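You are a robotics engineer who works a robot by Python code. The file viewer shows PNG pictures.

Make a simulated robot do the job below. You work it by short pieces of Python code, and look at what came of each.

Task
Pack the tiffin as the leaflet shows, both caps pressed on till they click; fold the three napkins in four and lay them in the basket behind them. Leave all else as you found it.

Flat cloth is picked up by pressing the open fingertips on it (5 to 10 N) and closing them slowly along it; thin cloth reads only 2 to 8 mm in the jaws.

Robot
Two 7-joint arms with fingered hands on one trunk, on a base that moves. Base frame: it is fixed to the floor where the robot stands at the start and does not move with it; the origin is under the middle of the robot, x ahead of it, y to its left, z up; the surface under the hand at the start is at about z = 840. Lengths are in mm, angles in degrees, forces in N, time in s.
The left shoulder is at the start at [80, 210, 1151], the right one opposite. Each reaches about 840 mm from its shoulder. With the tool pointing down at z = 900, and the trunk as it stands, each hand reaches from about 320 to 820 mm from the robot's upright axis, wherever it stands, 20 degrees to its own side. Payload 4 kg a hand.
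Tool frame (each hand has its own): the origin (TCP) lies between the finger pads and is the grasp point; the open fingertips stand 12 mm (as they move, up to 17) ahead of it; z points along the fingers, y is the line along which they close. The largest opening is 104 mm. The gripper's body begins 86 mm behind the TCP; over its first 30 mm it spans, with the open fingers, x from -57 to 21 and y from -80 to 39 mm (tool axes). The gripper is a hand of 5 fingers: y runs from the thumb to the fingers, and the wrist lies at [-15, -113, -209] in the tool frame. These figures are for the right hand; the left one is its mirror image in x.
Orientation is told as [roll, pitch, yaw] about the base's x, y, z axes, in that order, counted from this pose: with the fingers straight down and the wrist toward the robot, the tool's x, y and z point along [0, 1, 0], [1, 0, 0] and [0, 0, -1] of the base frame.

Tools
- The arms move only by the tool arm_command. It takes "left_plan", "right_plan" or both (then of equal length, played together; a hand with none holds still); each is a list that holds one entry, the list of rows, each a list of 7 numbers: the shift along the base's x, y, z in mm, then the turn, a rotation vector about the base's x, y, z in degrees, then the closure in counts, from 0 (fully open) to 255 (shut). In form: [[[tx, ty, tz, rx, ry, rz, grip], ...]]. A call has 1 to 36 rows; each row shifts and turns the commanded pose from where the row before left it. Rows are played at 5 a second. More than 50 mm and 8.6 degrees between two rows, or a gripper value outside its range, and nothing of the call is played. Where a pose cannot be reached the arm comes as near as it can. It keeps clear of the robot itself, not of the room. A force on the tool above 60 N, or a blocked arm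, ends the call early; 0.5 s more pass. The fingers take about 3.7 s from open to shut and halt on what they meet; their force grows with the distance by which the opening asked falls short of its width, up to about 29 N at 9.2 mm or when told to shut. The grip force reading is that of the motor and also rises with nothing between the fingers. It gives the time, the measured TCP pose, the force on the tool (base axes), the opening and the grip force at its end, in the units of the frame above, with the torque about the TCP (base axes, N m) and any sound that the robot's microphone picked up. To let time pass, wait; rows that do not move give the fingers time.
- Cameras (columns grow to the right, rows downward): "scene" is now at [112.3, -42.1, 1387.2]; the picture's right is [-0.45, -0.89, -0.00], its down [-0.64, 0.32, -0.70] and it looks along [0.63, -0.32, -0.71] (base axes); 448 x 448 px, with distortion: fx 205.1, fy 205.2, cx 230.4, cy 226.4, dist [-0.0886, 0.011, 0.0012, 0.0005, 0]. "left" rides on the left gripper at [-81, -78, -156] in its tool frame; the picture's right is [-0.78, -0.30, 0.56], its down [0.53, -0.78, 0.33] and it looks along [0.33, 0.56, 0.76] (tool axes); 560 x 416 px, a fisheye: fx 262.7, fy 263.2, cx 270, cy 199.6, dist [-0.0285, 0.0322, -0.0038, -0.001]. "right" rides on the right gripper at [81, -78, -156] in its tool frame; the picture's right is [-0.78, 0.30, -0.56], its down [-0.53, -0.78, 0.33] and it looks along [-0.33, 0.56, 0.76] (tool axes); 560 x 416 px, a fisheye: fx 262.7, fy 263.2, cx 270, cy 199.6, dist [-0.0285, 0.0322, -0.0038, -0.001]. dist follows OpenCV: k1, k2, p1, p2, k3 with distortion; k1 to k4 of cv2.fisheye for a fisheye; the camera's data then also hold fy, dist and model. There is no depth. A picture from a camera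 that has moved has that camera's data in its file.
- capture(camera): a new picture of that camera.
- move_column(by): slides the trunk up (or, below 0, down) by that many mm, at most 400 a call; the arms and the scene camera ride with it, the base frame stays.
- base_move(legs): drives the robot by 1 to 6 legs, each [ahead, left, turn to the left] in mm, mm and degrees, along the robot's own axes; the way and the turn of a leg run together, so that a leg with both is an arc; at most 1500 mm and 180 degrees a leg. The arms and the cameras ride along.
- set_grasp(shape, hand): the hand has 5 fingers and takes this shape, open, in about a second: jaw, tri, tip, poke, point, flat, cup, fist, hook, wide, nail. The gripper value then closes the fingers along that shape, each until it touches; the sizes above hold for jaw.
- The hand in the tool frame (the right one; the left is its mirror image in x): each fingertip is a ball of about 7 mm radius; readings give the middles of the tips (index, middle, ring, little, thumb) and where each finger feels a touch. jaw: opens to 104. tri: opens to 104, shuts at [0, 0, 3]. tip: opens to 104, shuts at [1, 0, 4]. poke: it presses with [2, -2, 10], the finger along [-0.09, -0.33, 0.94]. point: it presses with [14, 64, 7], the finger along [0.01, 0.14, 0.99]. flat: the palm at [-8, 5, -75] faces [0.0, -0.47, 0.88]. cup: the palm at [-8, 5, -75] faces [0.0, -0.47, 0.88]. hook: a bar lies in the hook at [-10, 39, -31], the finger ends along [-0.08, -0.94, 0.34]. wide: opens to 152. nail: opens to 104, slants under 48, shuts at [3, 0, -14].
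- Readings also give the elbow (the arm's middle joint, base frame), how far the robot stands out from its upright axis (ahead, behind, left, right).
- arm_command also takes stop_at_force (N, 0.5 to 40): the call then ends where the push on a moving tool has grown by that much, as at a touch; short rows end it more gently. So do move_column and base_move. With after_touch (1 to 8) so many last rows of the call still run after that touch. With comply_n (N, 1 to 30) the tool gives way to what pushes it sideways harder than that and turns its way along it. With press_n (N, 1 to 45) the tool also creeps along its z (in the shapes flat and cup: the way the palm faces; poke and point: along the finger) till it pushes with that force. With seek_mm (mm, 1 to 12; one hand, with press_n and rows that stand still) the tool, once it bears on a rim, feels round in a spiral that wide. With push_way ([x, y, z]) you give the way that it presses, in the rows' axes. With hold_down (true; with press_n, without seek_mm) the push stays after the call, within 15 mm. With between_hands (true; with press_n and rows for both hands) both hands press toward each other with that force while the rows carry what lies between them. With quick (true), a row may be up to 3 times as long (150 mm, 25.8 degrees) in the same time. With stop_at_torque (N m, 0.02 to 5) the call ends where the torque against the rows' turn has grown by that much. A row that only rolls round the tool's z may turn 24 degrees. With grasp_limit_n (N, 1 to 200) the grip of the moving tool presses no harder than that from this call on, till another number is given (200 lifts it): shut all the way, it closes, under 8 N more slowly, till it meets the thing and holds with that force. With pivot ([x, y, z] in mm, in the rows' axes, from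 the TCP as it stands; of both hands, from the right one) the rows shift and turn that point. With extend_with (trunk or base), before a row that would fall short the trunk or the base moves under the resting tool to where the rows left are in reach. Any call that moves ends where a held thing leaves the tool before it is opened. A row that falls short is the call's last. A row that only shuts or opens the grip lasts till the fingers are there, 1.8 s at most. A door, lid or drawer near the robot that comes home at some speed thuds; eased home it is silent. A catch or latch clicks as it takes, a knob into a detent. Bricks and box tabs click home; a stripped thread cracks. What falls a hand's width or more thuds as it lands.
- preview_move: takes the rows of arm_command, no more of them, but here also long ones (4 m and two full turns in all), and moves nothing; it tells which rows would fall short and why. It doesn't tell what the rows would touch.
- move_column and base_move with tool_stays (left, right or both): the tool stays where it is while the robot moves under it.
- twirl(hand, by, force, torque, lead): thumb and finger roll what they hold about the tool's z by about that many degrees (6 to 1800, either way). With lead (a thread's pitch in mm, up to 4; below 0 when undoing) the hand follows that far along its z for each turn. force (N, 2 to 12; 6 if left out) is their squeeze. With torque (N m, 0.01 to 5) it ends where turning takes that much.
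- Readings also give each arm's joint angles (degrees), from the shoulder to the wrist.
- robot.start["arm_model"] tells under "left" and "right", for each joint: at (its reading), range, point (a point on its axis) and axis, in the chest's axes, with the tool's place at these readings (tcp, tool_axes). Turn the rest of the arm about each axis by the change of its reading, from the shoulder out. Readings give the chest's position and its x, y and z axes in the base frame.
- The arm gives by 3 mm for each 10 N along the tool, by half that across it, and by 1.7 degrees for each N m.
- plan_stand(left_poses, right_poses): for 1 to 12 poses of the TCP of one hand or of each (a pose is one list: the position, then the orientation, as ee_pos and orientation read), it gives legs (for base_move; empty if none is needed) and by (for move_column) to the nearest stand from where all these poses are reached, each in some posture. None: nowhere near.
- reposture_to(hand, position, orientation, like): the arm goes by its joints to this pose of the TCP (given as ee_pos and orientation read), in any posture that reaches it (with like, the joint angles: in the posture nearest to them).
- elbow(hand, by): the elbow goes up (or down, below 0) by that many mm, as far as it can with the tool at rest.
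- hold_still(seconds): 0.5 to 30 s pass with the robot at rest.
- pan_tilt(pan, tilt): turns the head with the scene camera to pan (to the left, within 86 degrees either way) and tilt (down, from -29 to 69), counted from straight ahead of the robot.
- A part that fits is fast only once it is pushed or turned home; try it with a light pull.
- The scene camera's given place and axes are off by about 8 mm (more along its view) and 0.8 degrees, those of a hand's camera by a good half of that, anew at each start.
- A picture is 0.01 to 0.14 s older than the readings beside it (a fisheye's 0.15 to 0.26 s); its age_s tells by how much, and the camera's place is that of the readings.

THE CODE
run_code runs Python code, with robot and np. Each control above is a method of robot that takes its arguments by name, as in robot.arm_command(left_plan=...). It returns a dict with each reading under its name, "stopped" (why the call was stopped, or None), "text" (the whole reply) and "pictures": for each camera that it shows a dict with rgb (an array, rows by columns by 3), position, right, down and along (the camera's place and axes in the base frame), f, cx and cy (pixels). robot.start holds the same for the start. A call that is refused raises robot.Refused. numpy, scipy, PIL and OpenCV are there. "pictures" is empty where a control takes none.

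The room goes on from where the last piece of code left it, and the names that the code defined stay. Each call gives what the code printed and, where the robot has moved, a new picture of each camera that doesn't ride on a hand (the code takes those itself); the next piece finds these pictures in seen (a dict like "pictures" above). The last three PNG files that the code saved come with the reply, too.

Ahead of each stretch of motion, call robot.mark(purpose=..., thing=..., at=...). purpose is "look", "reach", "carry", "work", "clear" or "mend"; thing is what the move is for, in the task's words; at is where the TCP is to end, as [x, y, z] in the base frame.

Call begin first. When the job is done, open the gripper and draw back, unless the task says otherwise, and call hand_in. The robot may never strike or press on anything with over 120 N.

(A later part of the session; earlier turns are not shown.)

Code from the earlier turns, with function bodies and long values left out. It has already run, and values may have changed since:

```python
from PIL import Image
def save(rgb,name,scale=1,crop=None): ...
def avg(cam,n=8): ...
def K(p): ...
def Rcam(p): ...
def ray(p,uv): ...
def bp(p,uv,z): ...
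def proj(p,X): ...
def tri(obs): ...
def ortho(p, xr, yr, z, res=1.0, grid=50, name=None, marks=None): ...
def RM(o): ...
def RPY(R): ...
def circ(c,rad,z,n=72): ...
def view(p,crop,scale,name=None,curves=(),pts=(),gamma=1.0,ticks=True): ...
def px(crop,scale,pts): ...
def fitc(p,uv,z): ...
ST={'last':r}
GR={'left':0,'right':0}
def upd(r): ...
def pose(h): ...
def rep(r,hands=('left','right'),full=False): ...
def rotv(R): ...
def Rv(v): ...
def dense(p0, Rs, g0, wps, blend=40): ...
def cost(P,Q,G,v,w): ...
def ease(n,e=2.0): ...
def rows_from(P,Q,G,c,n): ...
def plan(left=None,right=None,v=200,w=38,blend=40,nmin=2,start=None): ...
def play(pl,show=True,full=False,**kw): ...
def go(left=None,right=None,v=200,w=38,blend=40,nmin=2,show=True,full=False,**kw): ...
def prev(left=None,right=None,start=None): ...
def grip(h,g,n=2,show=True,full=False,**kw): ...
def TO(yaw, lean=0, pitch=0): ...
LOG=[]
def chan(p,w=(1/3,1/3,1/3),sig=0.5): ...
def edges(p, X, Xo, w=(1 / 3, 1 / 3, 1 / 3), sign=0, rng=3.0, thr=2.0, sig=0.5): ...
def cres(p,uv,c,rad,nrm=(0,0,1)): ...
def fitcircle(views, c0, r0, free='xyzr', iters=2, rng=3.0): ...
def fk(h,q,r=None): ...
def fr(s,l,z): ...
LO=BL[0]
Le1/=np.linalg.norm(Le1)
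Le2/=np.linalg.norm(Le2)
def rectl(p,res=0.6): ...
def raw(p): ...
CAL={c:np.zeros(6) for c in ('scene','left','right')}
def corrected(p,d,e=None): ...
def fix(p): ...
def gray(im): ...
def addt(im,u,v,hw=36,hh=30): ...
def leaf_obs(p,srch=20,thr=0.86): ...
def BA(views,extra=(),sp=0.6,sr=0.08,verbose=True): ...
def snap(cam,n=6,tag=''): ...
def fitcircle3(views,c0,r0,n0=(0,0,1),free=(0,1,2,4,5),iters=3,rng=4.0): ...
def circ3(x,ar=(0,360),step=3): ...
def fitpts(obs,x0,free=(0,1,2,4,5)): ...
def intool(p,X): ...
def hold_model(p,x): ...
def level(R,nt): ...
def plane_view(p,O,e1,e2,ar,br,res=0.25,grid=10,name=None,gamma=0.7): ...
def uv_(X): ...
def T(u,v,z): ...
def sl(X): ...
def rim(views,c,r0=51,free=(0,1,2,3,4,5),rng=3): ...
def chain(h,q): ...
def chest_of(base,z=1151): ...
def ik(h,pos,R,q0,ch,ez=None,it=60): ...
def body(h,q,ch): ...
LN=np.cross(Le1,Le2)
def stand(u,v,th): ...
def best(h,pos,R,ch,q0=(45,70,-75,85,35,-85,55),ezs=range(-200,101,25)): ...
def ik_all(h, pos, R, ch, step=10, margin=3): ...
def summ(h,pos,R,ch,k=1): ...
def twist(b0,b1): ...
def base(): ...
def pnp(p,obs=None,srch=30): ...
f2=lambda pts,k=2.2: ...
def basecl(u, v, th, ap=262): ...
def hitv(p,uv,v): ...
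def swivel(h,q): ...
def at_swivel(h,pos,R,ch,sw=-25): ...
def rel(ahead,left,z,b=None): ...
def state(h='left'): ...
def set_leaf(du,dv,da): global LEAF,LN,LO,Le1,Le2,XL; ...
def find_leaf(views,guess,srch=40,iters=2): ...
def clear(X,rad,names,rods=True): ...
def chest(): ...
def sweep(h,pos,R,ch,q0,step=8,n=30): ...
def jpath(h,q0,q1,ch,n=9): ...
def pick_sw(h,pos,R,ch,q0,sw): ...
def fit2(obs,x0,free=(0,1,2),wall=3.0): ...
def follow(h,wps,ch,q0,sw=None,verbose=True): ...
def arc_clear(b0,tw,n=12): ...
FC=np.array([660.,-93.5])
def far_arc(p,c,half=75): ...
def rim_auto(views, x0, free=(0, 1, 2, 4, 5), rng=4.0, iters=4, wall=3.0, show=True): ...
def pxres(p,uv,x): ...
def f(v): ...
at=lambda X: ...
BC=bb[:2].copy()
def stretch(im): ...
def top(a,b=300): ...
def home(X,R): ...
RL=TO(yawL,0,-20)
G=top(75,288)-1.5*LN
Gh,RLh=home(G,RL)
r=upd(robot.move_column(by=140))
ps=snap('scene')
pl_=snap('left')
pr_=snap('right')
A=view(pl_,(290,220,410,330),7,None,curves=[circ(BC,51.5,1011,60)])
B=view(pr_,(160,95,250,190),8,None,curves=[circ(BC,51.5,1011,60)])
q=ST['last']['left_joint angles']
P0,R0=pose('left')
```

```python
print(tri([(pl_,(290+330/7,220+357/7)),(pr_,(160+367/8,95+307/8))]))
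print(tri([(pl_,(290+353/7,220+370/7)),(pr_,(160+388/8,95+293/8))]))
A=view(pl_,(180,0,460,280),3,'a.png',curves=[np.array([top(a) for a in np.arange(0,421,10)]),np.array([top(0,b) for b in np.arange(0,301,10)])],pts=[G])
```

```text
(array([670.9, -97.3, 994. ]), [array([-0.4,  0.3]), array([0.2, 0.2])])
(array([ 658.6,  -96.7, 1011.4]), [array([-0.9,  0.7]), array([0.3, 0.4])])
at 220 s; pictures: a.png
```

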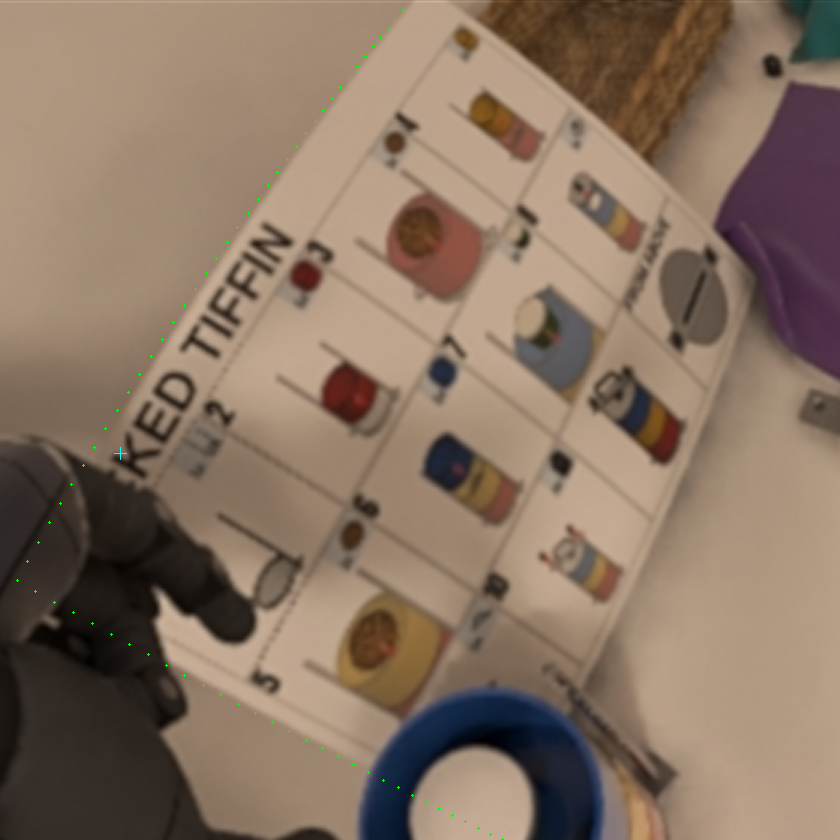

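```python
G=G+3*RL[:,2]; Gh=Gh+3*RLh[:,2]
robot.mark(purpose='mend',thing='leaflet stand that was pushed aside',at=[float(x) for x in G])
r=upd(robot.set_grasp(shape='jaw',hand='left'));GR['left']=0
r=go(left=[(np.array([760,-140,1172.]),None,70),(G-58*RL[:,2],RL,135)],v=160,full=True)
pl_=snap('left');pr_=snap('right');ps=snap('scene')
print(find_leaf([pl_],LEAF.copy()))
cur=[np.array([top(a) for a in np.arange(0,421,10)])]
view(pl_,(0,0,560,416),1.6,'a.png',curves=cur,pts=[G]);view(pr_,(150,0,350,150),4,'b.png',curves=cur,pts=[G]);view(ps,(200,150,330,280),6,'c.png',curves=cur,pts=[G]);
```

```text
> left joints allow a turn about the tool's z of: [210.0, -10.0]
left pos [861.0, -184.5, 1154.8] ori [15.4, 18.7, 38.2] F [1.5, 1.6, 0.2] T [-0.24, 0.15, 0.2] gap 48.4 gf 0.1
   tips [[-6.1, 30.9, 3.2], [10.8, 31.5, 4.5], [27.4, 31.9, 0.4], [42.9, 35.1, -12.4], [-0.2, -32.3, 1.9]] 
    q [12.1, 90.0, -95.6, 26.8, 90.3, -109.6, 127.2] elbow [911.0, 56.0, 1403.0]
t 224.9 base [575.6, 378.3, -82.5] chest [572.0, 380.2, 1400.3]
Traceback (most recent call last):
  File "code95", line 6, in <module>
    print(find_leaf([pl_],LEAF.copy()))
          ~~~~~~~~~^^^^^^^^^^^^^^^^^^^
  File "code48", line 15, in find_leaf
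    s=least_squares(f,x,loss='cauchy',f_scale=1.0);x=s.x
  File "code48", line 14, in f
    return np.concatenate([(proj(p,XL[list(o)])-np.array(list(o.values()))).ravel() for p,o in zip(views,O) if o])
           ~~~~~~~~~~~~~~^^^^^^^^^^^^^^^^^^^^^^^^^^^^^^^^^^^^^^^^^^^^^^^^^^^^^^^^^^^^^^^^^^^^^^^^^^^^^^^^^^^^^^^^^
ValueError: need at least one array to concatenate
at 225 s; pictures: scene
```

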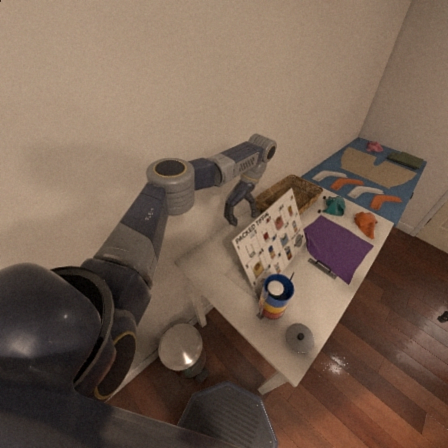

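```python
set_leaf(-15.5,75.8,3.5)
print(r['text'])
print(RPY(RL))
cur=[np.array([top(a) for a in np.arange(0,421,10)])]
view(pl_,(0,0,560,416),1.6,'a.png',curves=cur,pts=[G]);view(pr_,(150,0,350,150),4,'b.png',curves=cur,pts=[G]);view(ps,(200,150,330,280),6,'c.png',curves=cur,pts=[G]);
```

```text
time_s: 224.9
left_ee_pos: [861.0, -184.5, 1154.8]
left_orientation: [15.4, 18.7, 38.2]
left_contact_force: [1.5, 1.6, 0.2]
left_torque: [-0.24, 0.15, 0.2]
left_finger_gap: 48.4
left_gripper_force: 0.1
left_shape: jaw
left_fingertips: [[-6.1, 30.9, 3.2], [10.8, 31.5, 4.5], [27.4, 31.9, 0.4], [42.9, 35.1, -12.4], [-0.2, -32.3, 1.9]]
left_joint angles: [12.1, 90.0, -95.6, 26.8, 90.3, -109.6, 127.2]
left_elbow: [911.0, 56.0, 1403.0]
right_ee_pos: [286.3, -56.1, 1237.6]
right_orientation: [0.4, -12.0, -17.7]
right_contact_force: [1.0, -0.9, 2.0]
right_torque: [0.13, 0.2, 0.24]
right_finger_gap: 59.6
right_gripper_force: 0.1
right_shape: tip
right_fingertips: [[0.2, 37.2, 4.4], [-9.3, -3.8, -47.0], [-25.4, -7.7, -56.3], [-35.6, -7.9, -61.6], [0.0, -36.7, 2.9]]
right_joint angles: [85.7, 66.6, -60.9, 93.1, 110.5, -94.7, -56.2]
right_elbow: [106.0, 239.0, 1272.0]
left joints allow a turn about the tool's z of: [210.0, -10.0]
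trunk travel left (down, up): [-776.0, 64.0]
robot x, y, heading: [575.6, 378.3, -82.5]
stands out: [710.0, 270.0, 350.0, 550.0]
chest position: [572.0, 380.2, 1400.3]
chest axes: [[0.1303, -0.9915, -0.0027], [0.9915, 0.1303, 0.0008], [-0.0004, -0.0028, 1.0]]
head pan, tilt: [25.1, 45.0]
[15.1 18.8 37.7]
at 225 s; pictures: a.png, b.png, c.png
```

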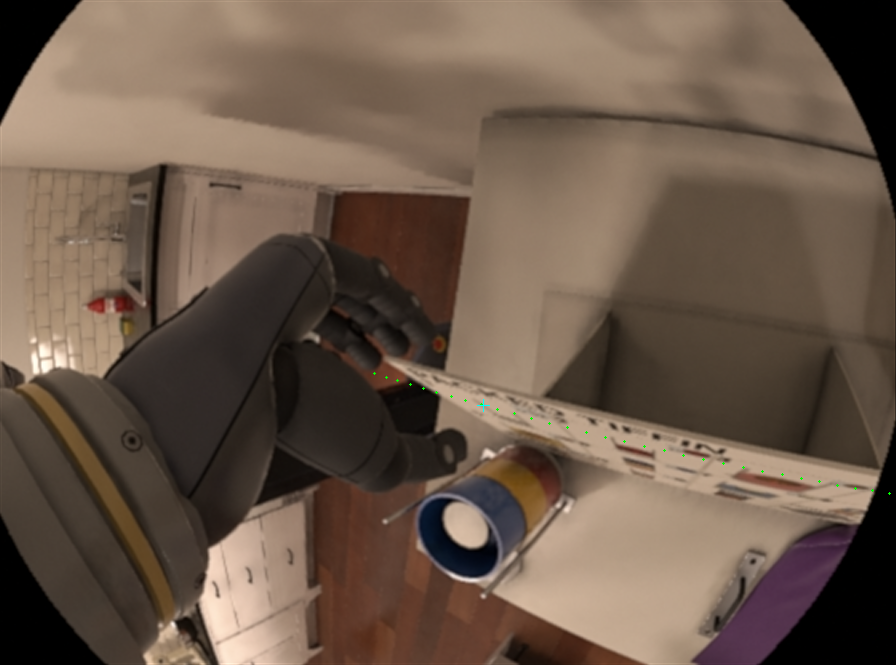

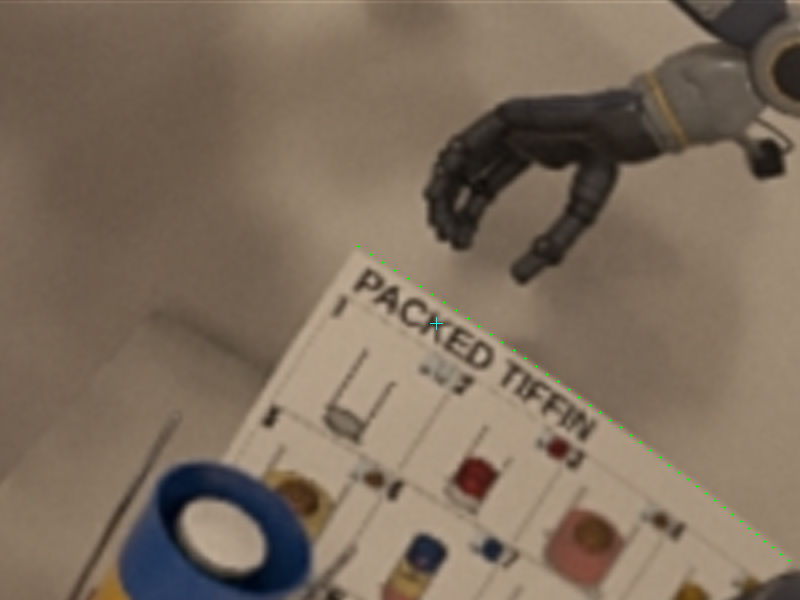

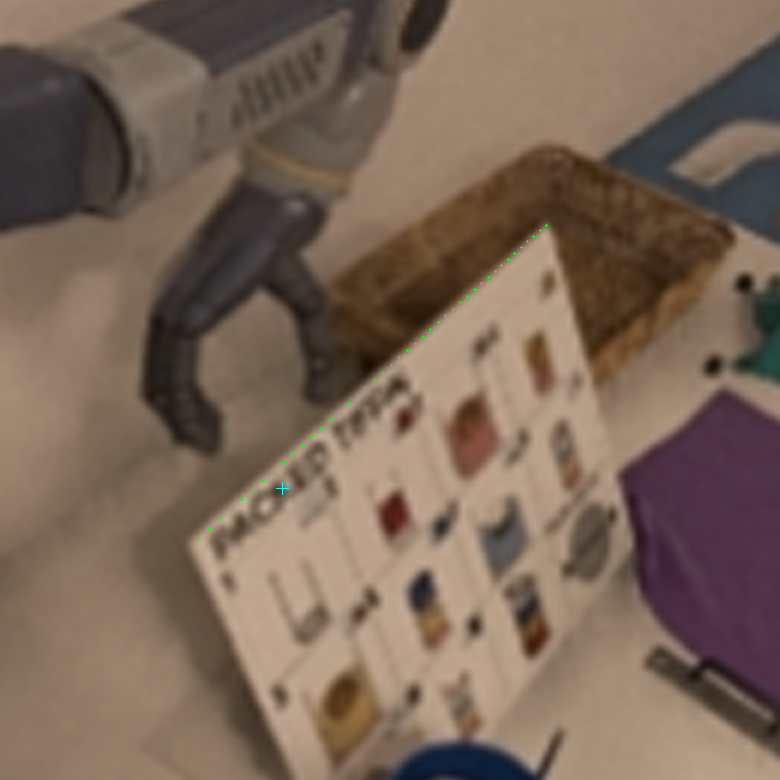

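```python
R0=np.array([[0,1,0],[1,0,0],[0,0,-1.]]).T
print(RPY(RL),RPY(RLh),RPY(pose('left')[1]))
import types
fn={n:f for n,f in globals().items() if isinstance(f,types.FunctionType)}
def gl(f):
    s=set(f.__code__.co_names)
    for c in f.__code__.co_consts:
        if isinstance(c,types.CodeType): s|=set(c.co_names)
    return s
used=set()
for n,f in fn.items(): used|={x for x in gl(f) if x in globals() and not isinstance(globals()[x],(types.FunctionType,types.ModuleType))}
print(sorted(used))
print([n for n,f in fn.items() if 'P0' in gl(f) or 'R0' in gl(f)])
print(CAL)
```

```text
[ 0.  20.  -6.6] [  0.   20.  -10.2] [15.4 18.7 38.2]
['AM', 'CAL', 'FA', 'FC', 'GR', 'KX', 'LC0', 'LEAF', 'LN', 'LO', 'LO0', 'LOG', 'Le1', 'Le10', 'Le2', 'Le20', 'MA', 'MP', 'R0', 'RG', 'Rl', 'Ro', 'ST', 'Slerp', 'TA', 'TO_', 'TPL', 'XL', 'XL0', 'ct', 'robot']
['RM', 'RPY']
{'scene': array([-2. ,  2. , -4.6, -0.2,  0.4, -0.8]), 'left': array([ 2.1,  0.6, -3.9, -0.4, -0. , -0.5]), 'right': array([ 1.2, -0.5,  3.4, -0.3,  0.4,  0.3])}
at 225 s; pictures: none, as the robot has not moved
```

```python
pl_=snap('left');pr_=snap('right');ps=snap('scene')
view(pl_,(220,190,420,330),4.5,'a.png',curves=cur,pts=[G]);view(pl_,(380,220,560,340),5,'b.png',curves=cur,pts=[G])
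print(tri([(pr_,(150+356/4,250/4)),(ps,(200+190/6,150+542/6))]),top(0))
```

```text
(array([ 860.9, -110. , 1109.6]), [array([-0.4,  0. ]), array([ 0.1, -0.3])]) [ 855.5 -109.3 1115.6]
at 225 s; pictures: a.png, b.png
```

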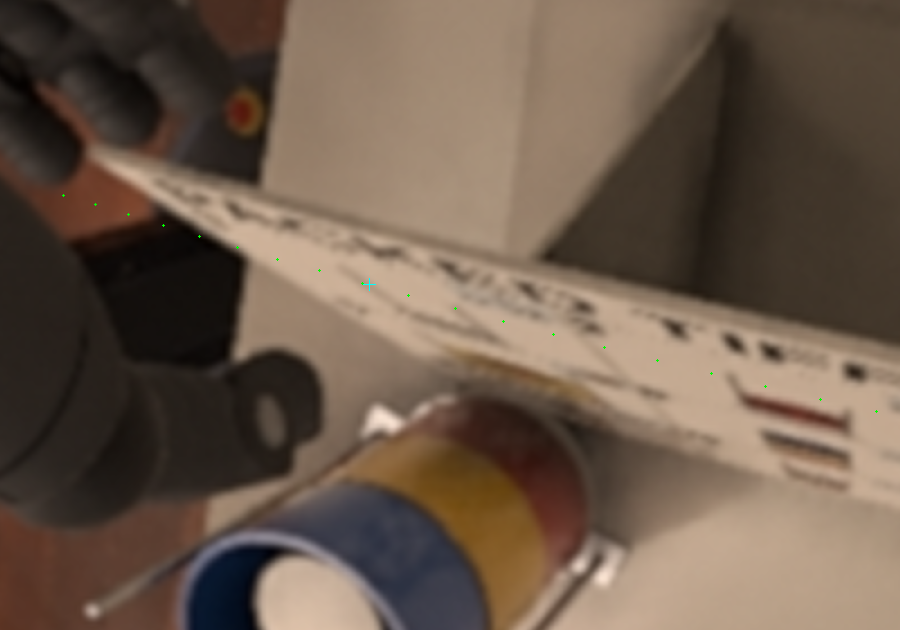

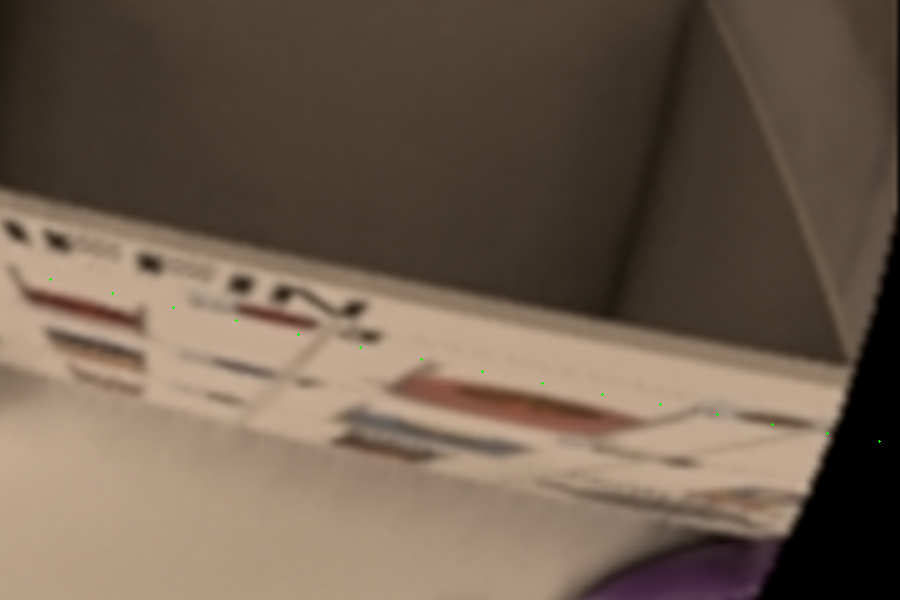

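```python
c1=tri([(pr_,(150+356/4,250/4)),(ps,(200+190/6,150+542/6)),(pl_,(220+88/4.5,190+150/4.5))]);print(c1)
for uvp in [(220+260/4.5,190+195/4.5),(220+450/4.5,190+243/4.5),(220+700/4.5,190+303/4.5),(380+400/5,220+280/5),(380+800/5,220+363/5)]:
    X=bp(pl_,uvp,1109.);print(X,(X-LO)@np.c_[Le1,Le2,LN])
print(G,(G-LO)@np.c_[Le1,Le2,LN])
# fin top
print(bp(pl_,(220+535/4.5,190+260/4.5),1080))
```

```text
(array([ 863.5, -110.9, 1108.1]), [array([-0.4,  0.2]), array([-0.4, -0.5]), array([0.3, 1.4])])
[ 859.8 -160.9 1109. ] [ 50.9 300.2 -11.8]
[ 854.8 -205.  1109. ] [ 95.3 300.9 -11.5]
[ 849.  -254.4 1109. ] [144.9 301.7 -11.1]
[ 840.7 -322.6 1109. ] [213.6 302.7 -10.2]
[ 831.7 -390.1 1109. ] [281.7 303.2  -8.7]
[ 841.3 -181.9 1100.3] [ 74.  285.   -2.1]
[ 845.  -210.5 1080. ]
at 225 s; pictures: none, as the robot has not moved
```

```python
G=LO+62*Le1+286*Le2-9*LN
Gh,RLh=home(G,RL);print(uv_(G),uv_(Gh),RPY(RLh))
print('bottom',uv_(top(0,0)),uv_(top(420,0)),'home',uv_(home(top(0,0),RL)[0]),'frame',uv_(np.r_[FC[:2],840]))
Pn,Rn=pose('left')
pre=G-42*RL[:,2]
print(Pn,pre)
r=go(left=[(pre,RL,150)],v=120,full=True)
pl_=snap('left');pr_=snap('right')
cur=[np.array([top(a)-9.5*LN for a in np.arange(0,421,10)])]
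view(pl_,(140,120,420,340),3,'a.png',curves=cur,pts=[G]);view(pr_,(150,0,350,150),4,'b.png',curves=cur,pts=[G]);
```

```text
[ 426.1  180.7 1097.9] [ 450.8  107.8 1097.9] [  0.   20.  -10.1]
bottom [269.9 132.2 855. ] [318.8 549.3 847.5] home [297.8  49.8 855. ] frame [224.1 149.5 840. ]
[ 861.  -184.5 1154.8] [ 863.5 -172.3 1137.3]
  > left joints allow a turn about the tool's z of: [180.0, -60.0]
left pos [863.0, -171.6, 1137.5] ori [-0.1, 19.9, -6.7] F [2.4, 0.3, 0.8] T [-0.06, 0.28, -0.04] gap 43.1 gf 0.0
   tips [[-5.7, 28.6, 3.2], [10.8, 28.3, 4.6], [27.4, 30.6, -0.7], [42.7, 30.9, -12.0], [0.2, -30.1, 3.0]] 
    q [29.3, 92.8, -100.2, 65.5, 80.8, -88.2, 112.6] elbow [986.0, 104.0, 1419.0]
t 227.4 base [575.6, 378.3, -82.5] chest [572.2, 380.4, 1400.0]
at 227 s; pictures: scene, a.png, b.png
```

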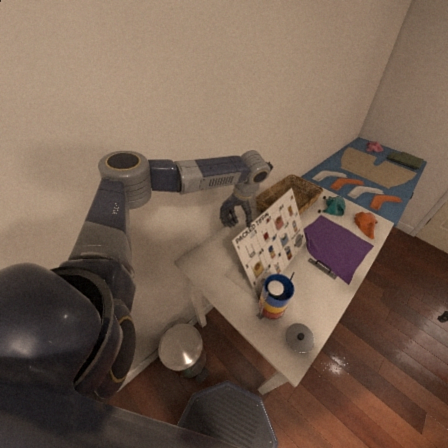

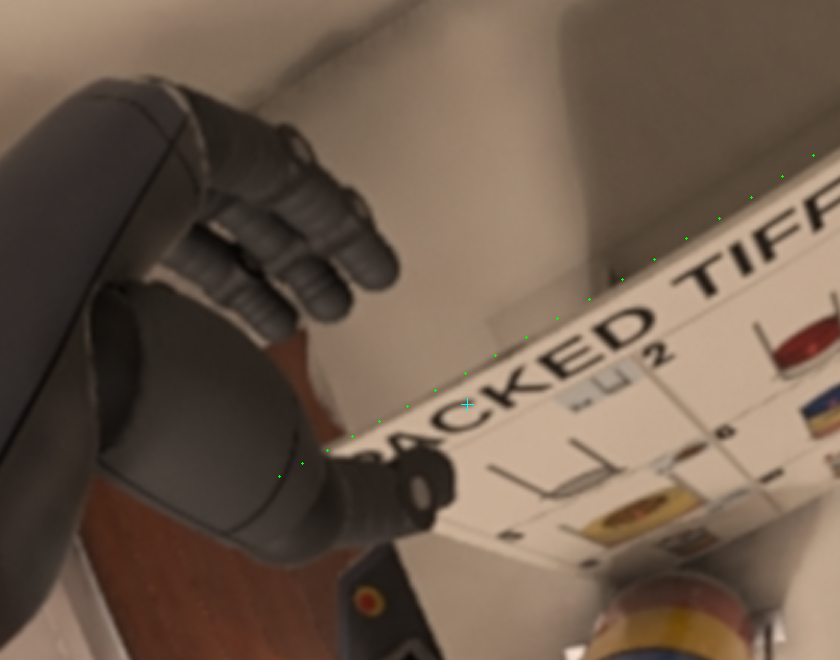

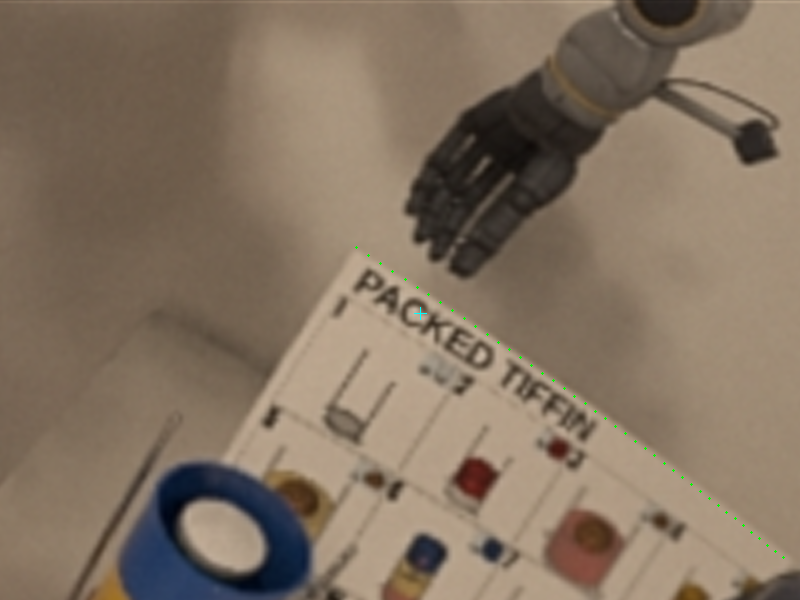

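```python
r=go(left=[(G,RL,175)],v=60,stop_at_force=6)
r=grip('left',255,3,grasp_limit_n=14,full=True)
pl_=snap('left');pr_=snap('right')
view(pl_,(0,0,560,416),1.6,'a.png',curves=cur,pts=[G]);view(pr_,(150,0,400,220),3.5,'b.png',curves=cur,pts=[G]);
```

```text
> left joints allow a turn about the tool's z of: [170.0, -60.0]
left pos [848.8, -170.9, 1097.3] ori [-0.1, 19.8, -6.7] F [1.8, 0.8, 0.9] T [-0.1, 0.14, 0.1] gap 33.9 gf 0.2
t 229.6 base [575.6, 378.3, -82.5] chest [572.1, 380.4, 1400.0]
  > left joints allow a turn about the tool's z of: [170.0, -60.0]
left pos [849.0, -170.8, 1097.5] ori [-0.1, 19.9, -7.0] F [2.6, 1.2, 0.6] T [-0.14, 0.26, 0.0] gap 0.0 gf 14.3
    left_mean force [2.26, 0.82, 0.95]
    left_touch [[-6.5, -1.7, 3.0], [11.8, -1.6, 3.1], [27.1, -0.4, -0.8], [43.2, 0.6, -8.5], [0.0, -5.1, 2.8]]
   tips [[-7.2, 3.0, 3.7], [10.7, 4.5, 3.2], [26.2, 5.2, -0.3], [42.8, 4.9, -12.6], [0.1, -10.1, 1.7]] 
    q [27.5, 88.2, -101.7, 64.9, 77.5, -85.4, 115.1] elbow [979.0, 98.0, 1395.0]
t 231.8 base [575.6, 378.3, -82.5] chest [572.4, 380.4, 1400.0]
at 232 s; pictures: scene, a.png, b.png
```

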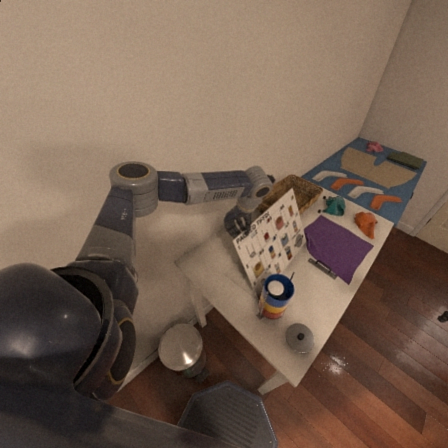

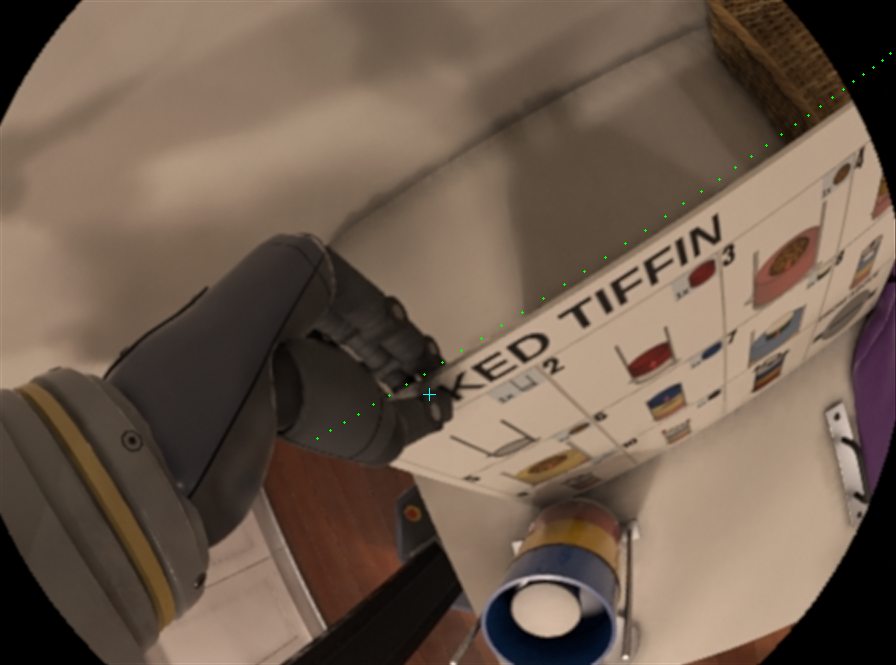

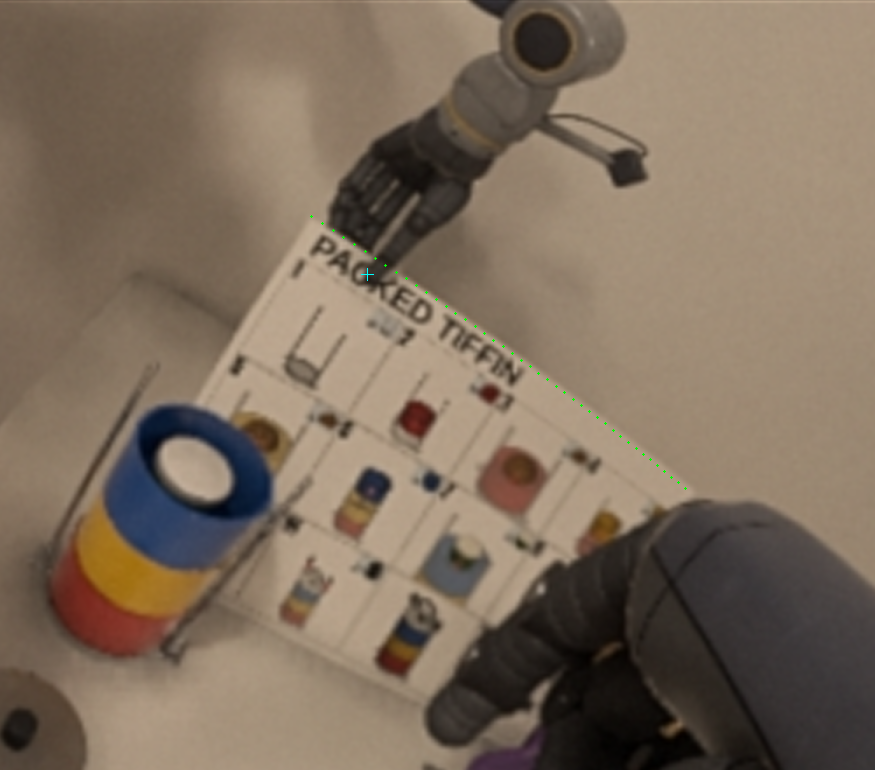

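```python
robot.mark(purpose='mend',thing='leaflet stand back to its place',at=[float(x) for x in Gh])
Pn,Rn=pose('left');Gh2,Rh2=home(Pn,Rn)
r=go(left=[(Gh2+[0,0,1.0],Rh2,255)],v=40,stop_at_force=12,full=True)
pl_=snap('left');pr_=snap('right');ps=snap('scene')
try: print(find_leaf([pr_,ps],(0,0,0)))
except Exception as e: print(e)
view(pl_,(0,0,560,416),1.6,'a.png');view(pr_,(130,0,400,240),3.3,'b.png');view(ps,(170,150,400,380),4,'c.png');
```

```text
> left joints allow a turn about the tool's z of: [200.0, -90.0]
left pos [890.6, -106.0, 1098.1] ori [-0.1, 19.9, -10.1] F [1.3, 0.3, 0.6] T [-0.16, 0.1, -0.06] gap 0.0 gf 14.4
    left_touch [[-7.1, -0.3, 3.1], [11.5, -1.0, 2.7], [27.3, -0.5, -1.0], None, [-1.2, -3.7, 2.9]]
   tips [[-7.3, 4.2, 3.9], [10.7, 4.5, 3.2], [26.7, 3.9, -0.3], [41.8, 3.7, -12.3], [-1.3, -9.1, 2.0]] 
    q [42.2, 90.4, -104.1, 82.7, 76.2, -82.9, 115.7] elbow [1033.0, 153.0, 1408.0]
t 235.5 base [575.6, 378.3, -82.5] chest [572.6, 380.5, 1400.6]
leaflet du,dv,turn [12.6  5.7  4.2] n [12, 14] mad 0.18
[12.6  5.7  4.2]
at 236 s; pictures: scene, a.png, b.png, c.png
```

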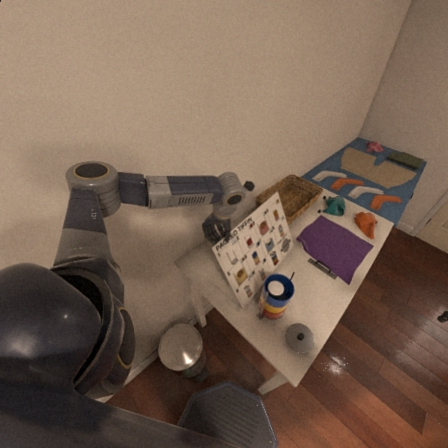

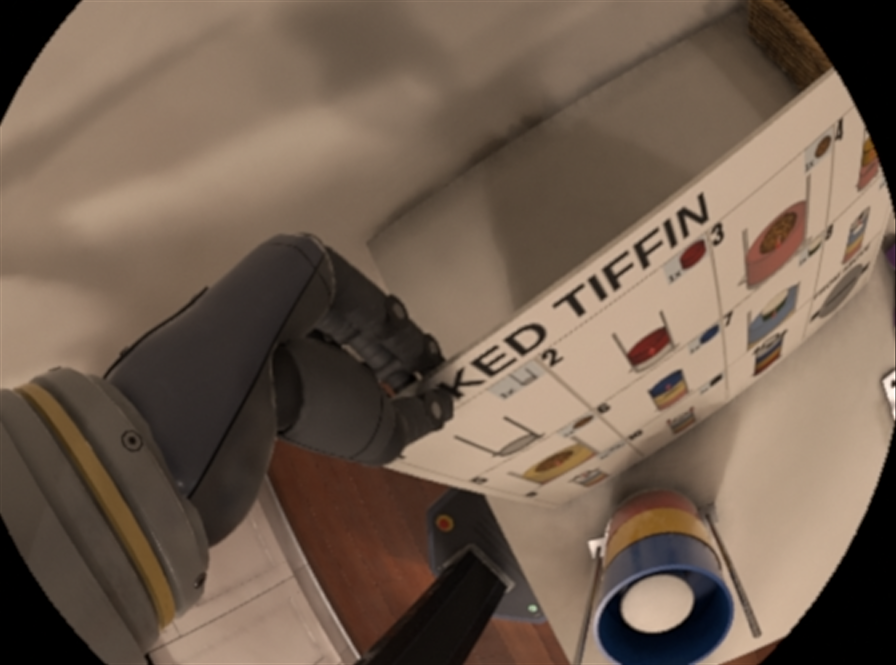

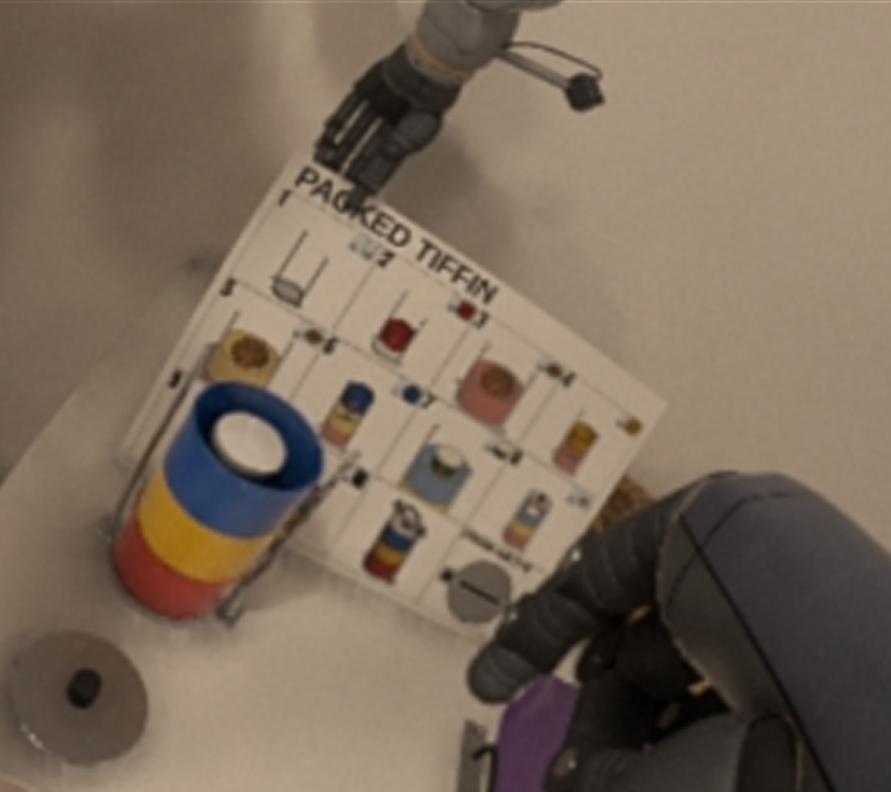

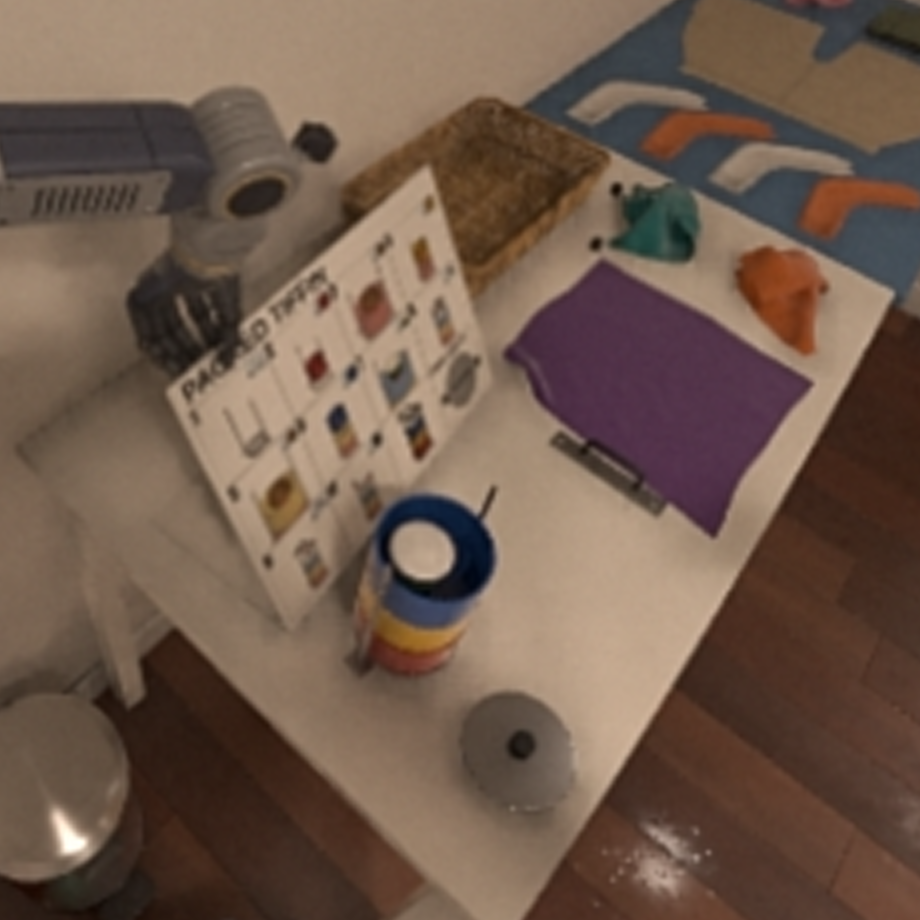

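```python
print(len(LOG),[(i,p['cam'],p['tag']) for i,p in list(enumerate(LOG))[-24:]])
Lp=[p for p in LOG if p['cam']=='left']
for i,p in enumerate(LOG[-24:]):
    if p['cam']=='left': print(len(LOG)-24+i,p['tcp'])
LC=np.array([526,-42,850.])
def zoom(p,X,half,scale,name=None,gamma=0.8,**kw):
    c=proj(p,np.array(X,float));return view(p,(c[0]-half,c[1]-half,c[0]+half,c[1]+half),scale,name,gamma=gamma,**kw),(c[0]-half,c[1]-half)
```

```text
104 [(80, 'left', 'over pot'), (81, 'left', 'pot gripped'), (82, 'left', 'pot lifted'), (83, 'left', 'pot over blue'), (84, 'left', 'pot released'), (85, 'scene', ''), (86, 'left', ''), (87, 'right', ''), (88, 'scene', ''), (89, 'left', ''), (90, 'right', ''), (91, 'left', ''), (92, 'right', ''), (93, 'scene', ''), (94, 'left', ''), (95, 'right', ''), (96, 'scene', ''), (97, 'left', ''), (98, 'right', ''), (99, 'left', ''), (100, 'right', ''), (101, 'left', ''), (102, 'right', ''), (103, 'scene', '')]
80 [ 970.3 -318.5  903.5]
81 [ 970.2 -332.5  872.9]
82 [ 987.7 -269.3  903.2]
83 [ 661.1  -97.4 1034.8]
84 [ 662.2  -97.7 1001.6]
86 [ 662.2  -97.7 1001.6]
89 [ 662.8  -97.7 1140.4]
91 [ 861.  -184.5 1154.8]
94 [ 861.  -184.5 1154.8]
97 [ 863.  -171.6 1137.5]
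99 [ 849.  -170.8 1097.5]
101 [ 890.6 -106.  1098.1]
at 236 s; pictures: none, as the robot has not moved
```

```python
ims=[];orgs=[]
for i,h in ((86,55),(89,45),(87,35),(102,30)):
    im,o=zoom(LOG[i],LC,h,225/h);ims.append(im[:448,:448]);orgs.append((i,o,225/h))
Image.fromarray(np.vstack([np.hstack(ims[:2]),np.hstack(ims[2:])])).save('a.png');print(orgs)
HB=np.array([540,-388,845.])
ims=[];orgs2=[]
for i,h in ((86,56),(89,45),(94,45),(103,22)):
    im,o=zoom(LOG[i],HB,h,225/h);ims.append(im[:448,:448]);orgs2.append((i,o,225/h))
Image.fromarray(np.vstack([np.hstack(ims[:2]),np.hstack(ims[2:])])).save('b.png');print(orgs2)
view(LOG[101],(260,170,560,340),3.2,'c.png');
```

```text
[(86, (np.float64(371.2713246408405), np.float64(308.7226252638194)), 4.090909090909091), (89, (np.float64(387.3249070163681), np.float64(301.06741645299047)), 5.0), (87, (np.float64(138.1507284511198), np.float64(140.10850782837662)), 6.428571428571429), (102, (np.float64(123.31686752576522), np.float64(179.59241350052773)), 7.5)]
[(86, (np.float64(427.10311726602004), np.float64(38.465931829184456)), 4.017857142857143), (89, (np.float64(435.8486067909279), np.float64(102.01400601127219)), 5.0), (94, (np.float64(409.90979855195644), np.float64(327.904199081983)), 5.0), (103, (np.float64(299.45379412502194), np.float64(246.32076227841173)), 10.227272727272727)]
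at 236 s; pictures: a.png, b.png, c.png
```

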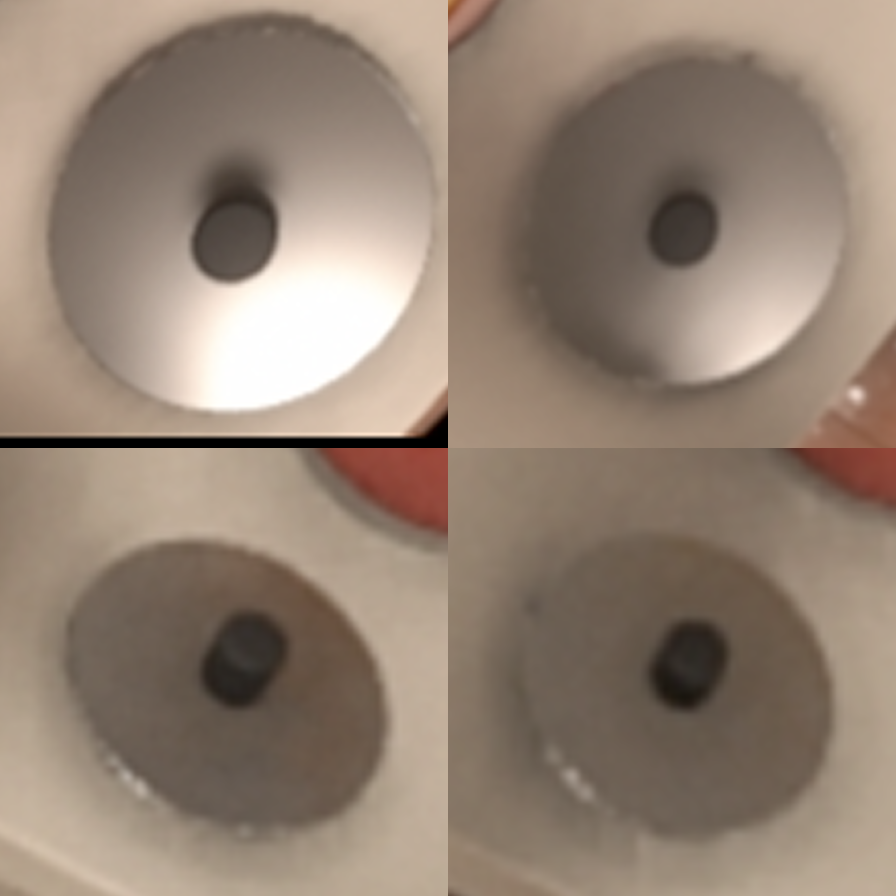

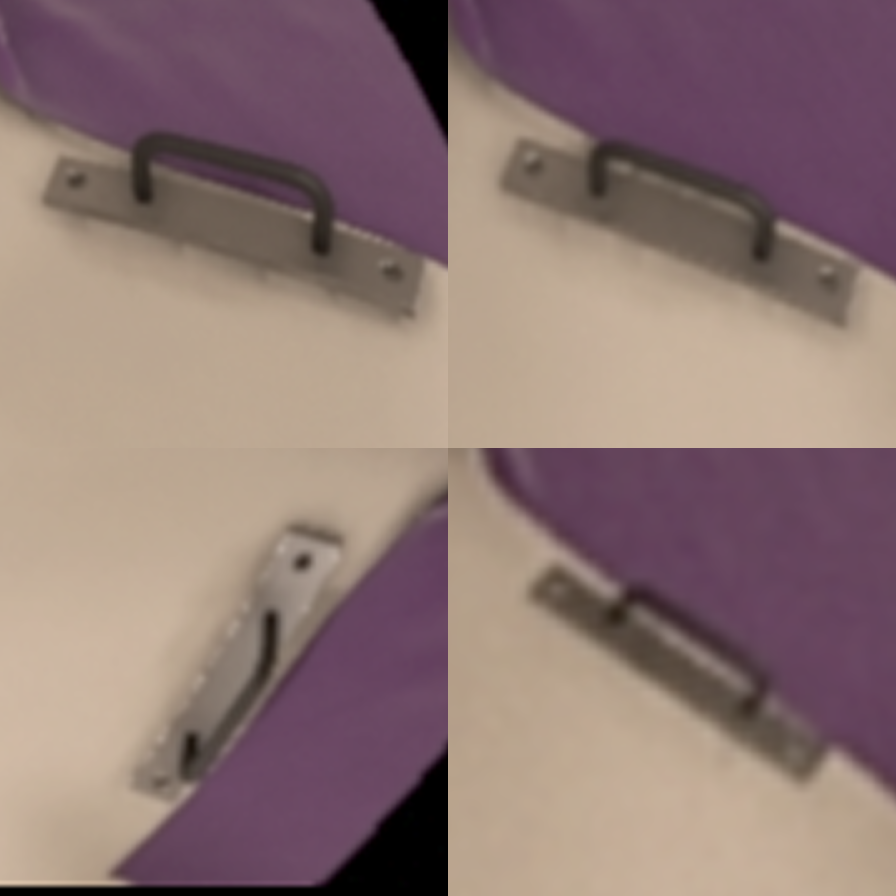

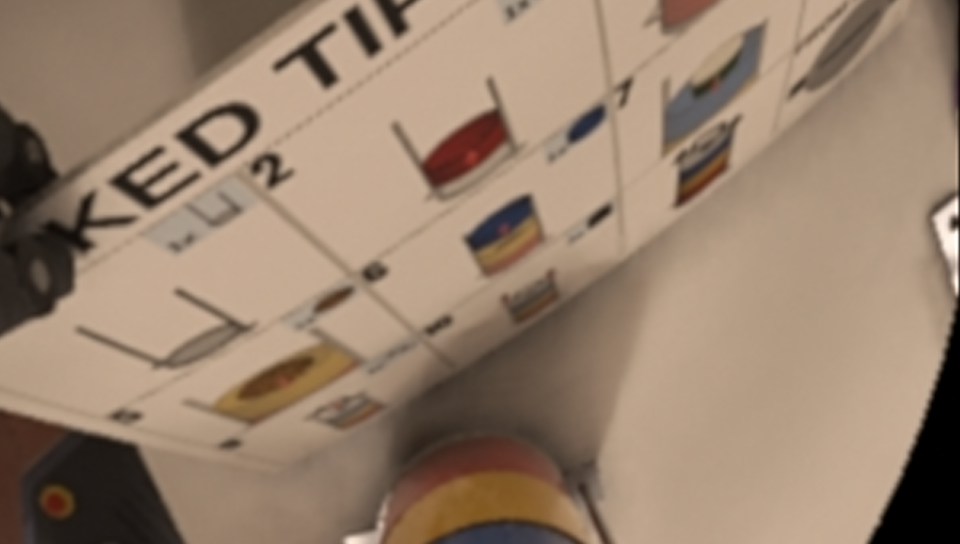

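```python
def ob(orgs,k,x,y):
    i,o,s=orgs[k];return (LOG[i],(o[0]+(x-448*(k%2))/s,o[1]+(y-448*(k//2))/s))
KT=tri([ob(orgs,0,231,240),ob(orgs,1,683,232),ob(orgs,2,253,641),ob(orgs,3,695,650)]);print('knob top',KT)
print('knob base',tri([ob(orgs,0,238,229),ob(orgs,1,685,227),ob(orgs,2,236,677),ob(orgs,3,682,680)]))
edge=[ob(orgs,0,*q) for q in [(49,240),(100,110),(260,27),(380,75),(434,210),(390,330),(230,411),(100,365)]]+[ob(orgs,2,*q) for q in [(66,650),(110,560),(190,540),(310,590),(388,720),(350,805),(260,830),(130,780)]]+[ob(orgs,1,*q) for q in [(530,230),(570,115),(700,58),(848,210),(800,335),(680,385)]]
from scipy.optimize import least_squares
def fe(x): return [np.linalg.norm(bp(p,uv,x[2])[:2]-x[:2])-x[3] for p,uv in edge]
s=least_squares(fe,[526,-42,850,53]);print('disc',s.x,np.round(s.fun,1))
h1=tri([ob(orgs2,0,76,179),ob(orgs2,1,533,161),ob(orgs2,2,303,561),ob(orgs2,3,556,590)]);print('hole far',h1)
h2=tri([ob(orgs2,0,392,269),ob(orgs2,1,827,276),ob(orgs2,2,158,781),ob(orgs2,3,796,752)]);print('hole near',h2,np.linalg.norm(h1[0]-h2[0]))
print('post far',tri([ob(orgs2,0,144,197),ob(orgs2,1,598,191),ob(orgs2,2,272,617),ob(orgs2,3,616,615)]))
print('post near',tri([ob(orgs2,0,321,248),ob(orgs2,1,762,255),ob(orgs2,2,191,738),ob(orgs2,3,750,707)]))
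print('top mid',tri([ob(orgs2,0,236,160),ob(orgs2,1,684,178),ob(orgs2,2,232,724),ob(orgs2,3,697,632)]))
```

```text
knob top (array([523.2, -43.7, 870.9]), [array([ 0.4, -0. ]), array([-0.4,  0.2]), array([0.1, 0.1]), array([-0.,  0.])])
knob base (array([522.1, -43.9, 854.8]), [array([ 0.6, -0.3]), array([ 0.2, -0.2]), array([-0.2, -0.1]), array([-0.2, -0.2])])
disc [522.4 -43.6 852.   51.5] [-0.2 -0.4  0.9 -0.2 -0.5  0.  -0.   0.4 -0.2  1.2  0.2 -2.3  0.4  0.  -1.4 -0.7 -1.7  1.9  0.8  0.   1.8 -0.1]
hole far (array([ 599.1, -404. ,  845.7]), [array([-0.5, -0.1]), array([-0.4,  0.7]), array([0.3, 0. ]), array([ 0.4, -0. ])])
hole near (array([ 479. , -376.8,  847.3]), [array([-0.5, -0.3]), array([-0.2,  0.5]), array([-0.1, -0.5]), array([ 0.5, -0.1])]) 123.20482341238336
post far (array([ 571.6, -398.6,  846.6]), [array([-0.2, -1.1]), array([-0.2, -1.1]), array([0. , 0.1]), array([-0.2,  0.8])])
post near (array([ 504.5, -383.6,  846.7]), [array([-0.2, -1.2]), array([ 0. , -1.1]), array([-0.2, -0.1]), array([-0.2,  0.7])])
top mid (array([ 537.5, -392.8,  871.6]), [array([-1.1,  0.4]), array([ 0. , -0.9]), array([-0.2, -0.3]), array([0.4, 0.2])])
at 236 s; pictures: none, as the robot has not moved
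```

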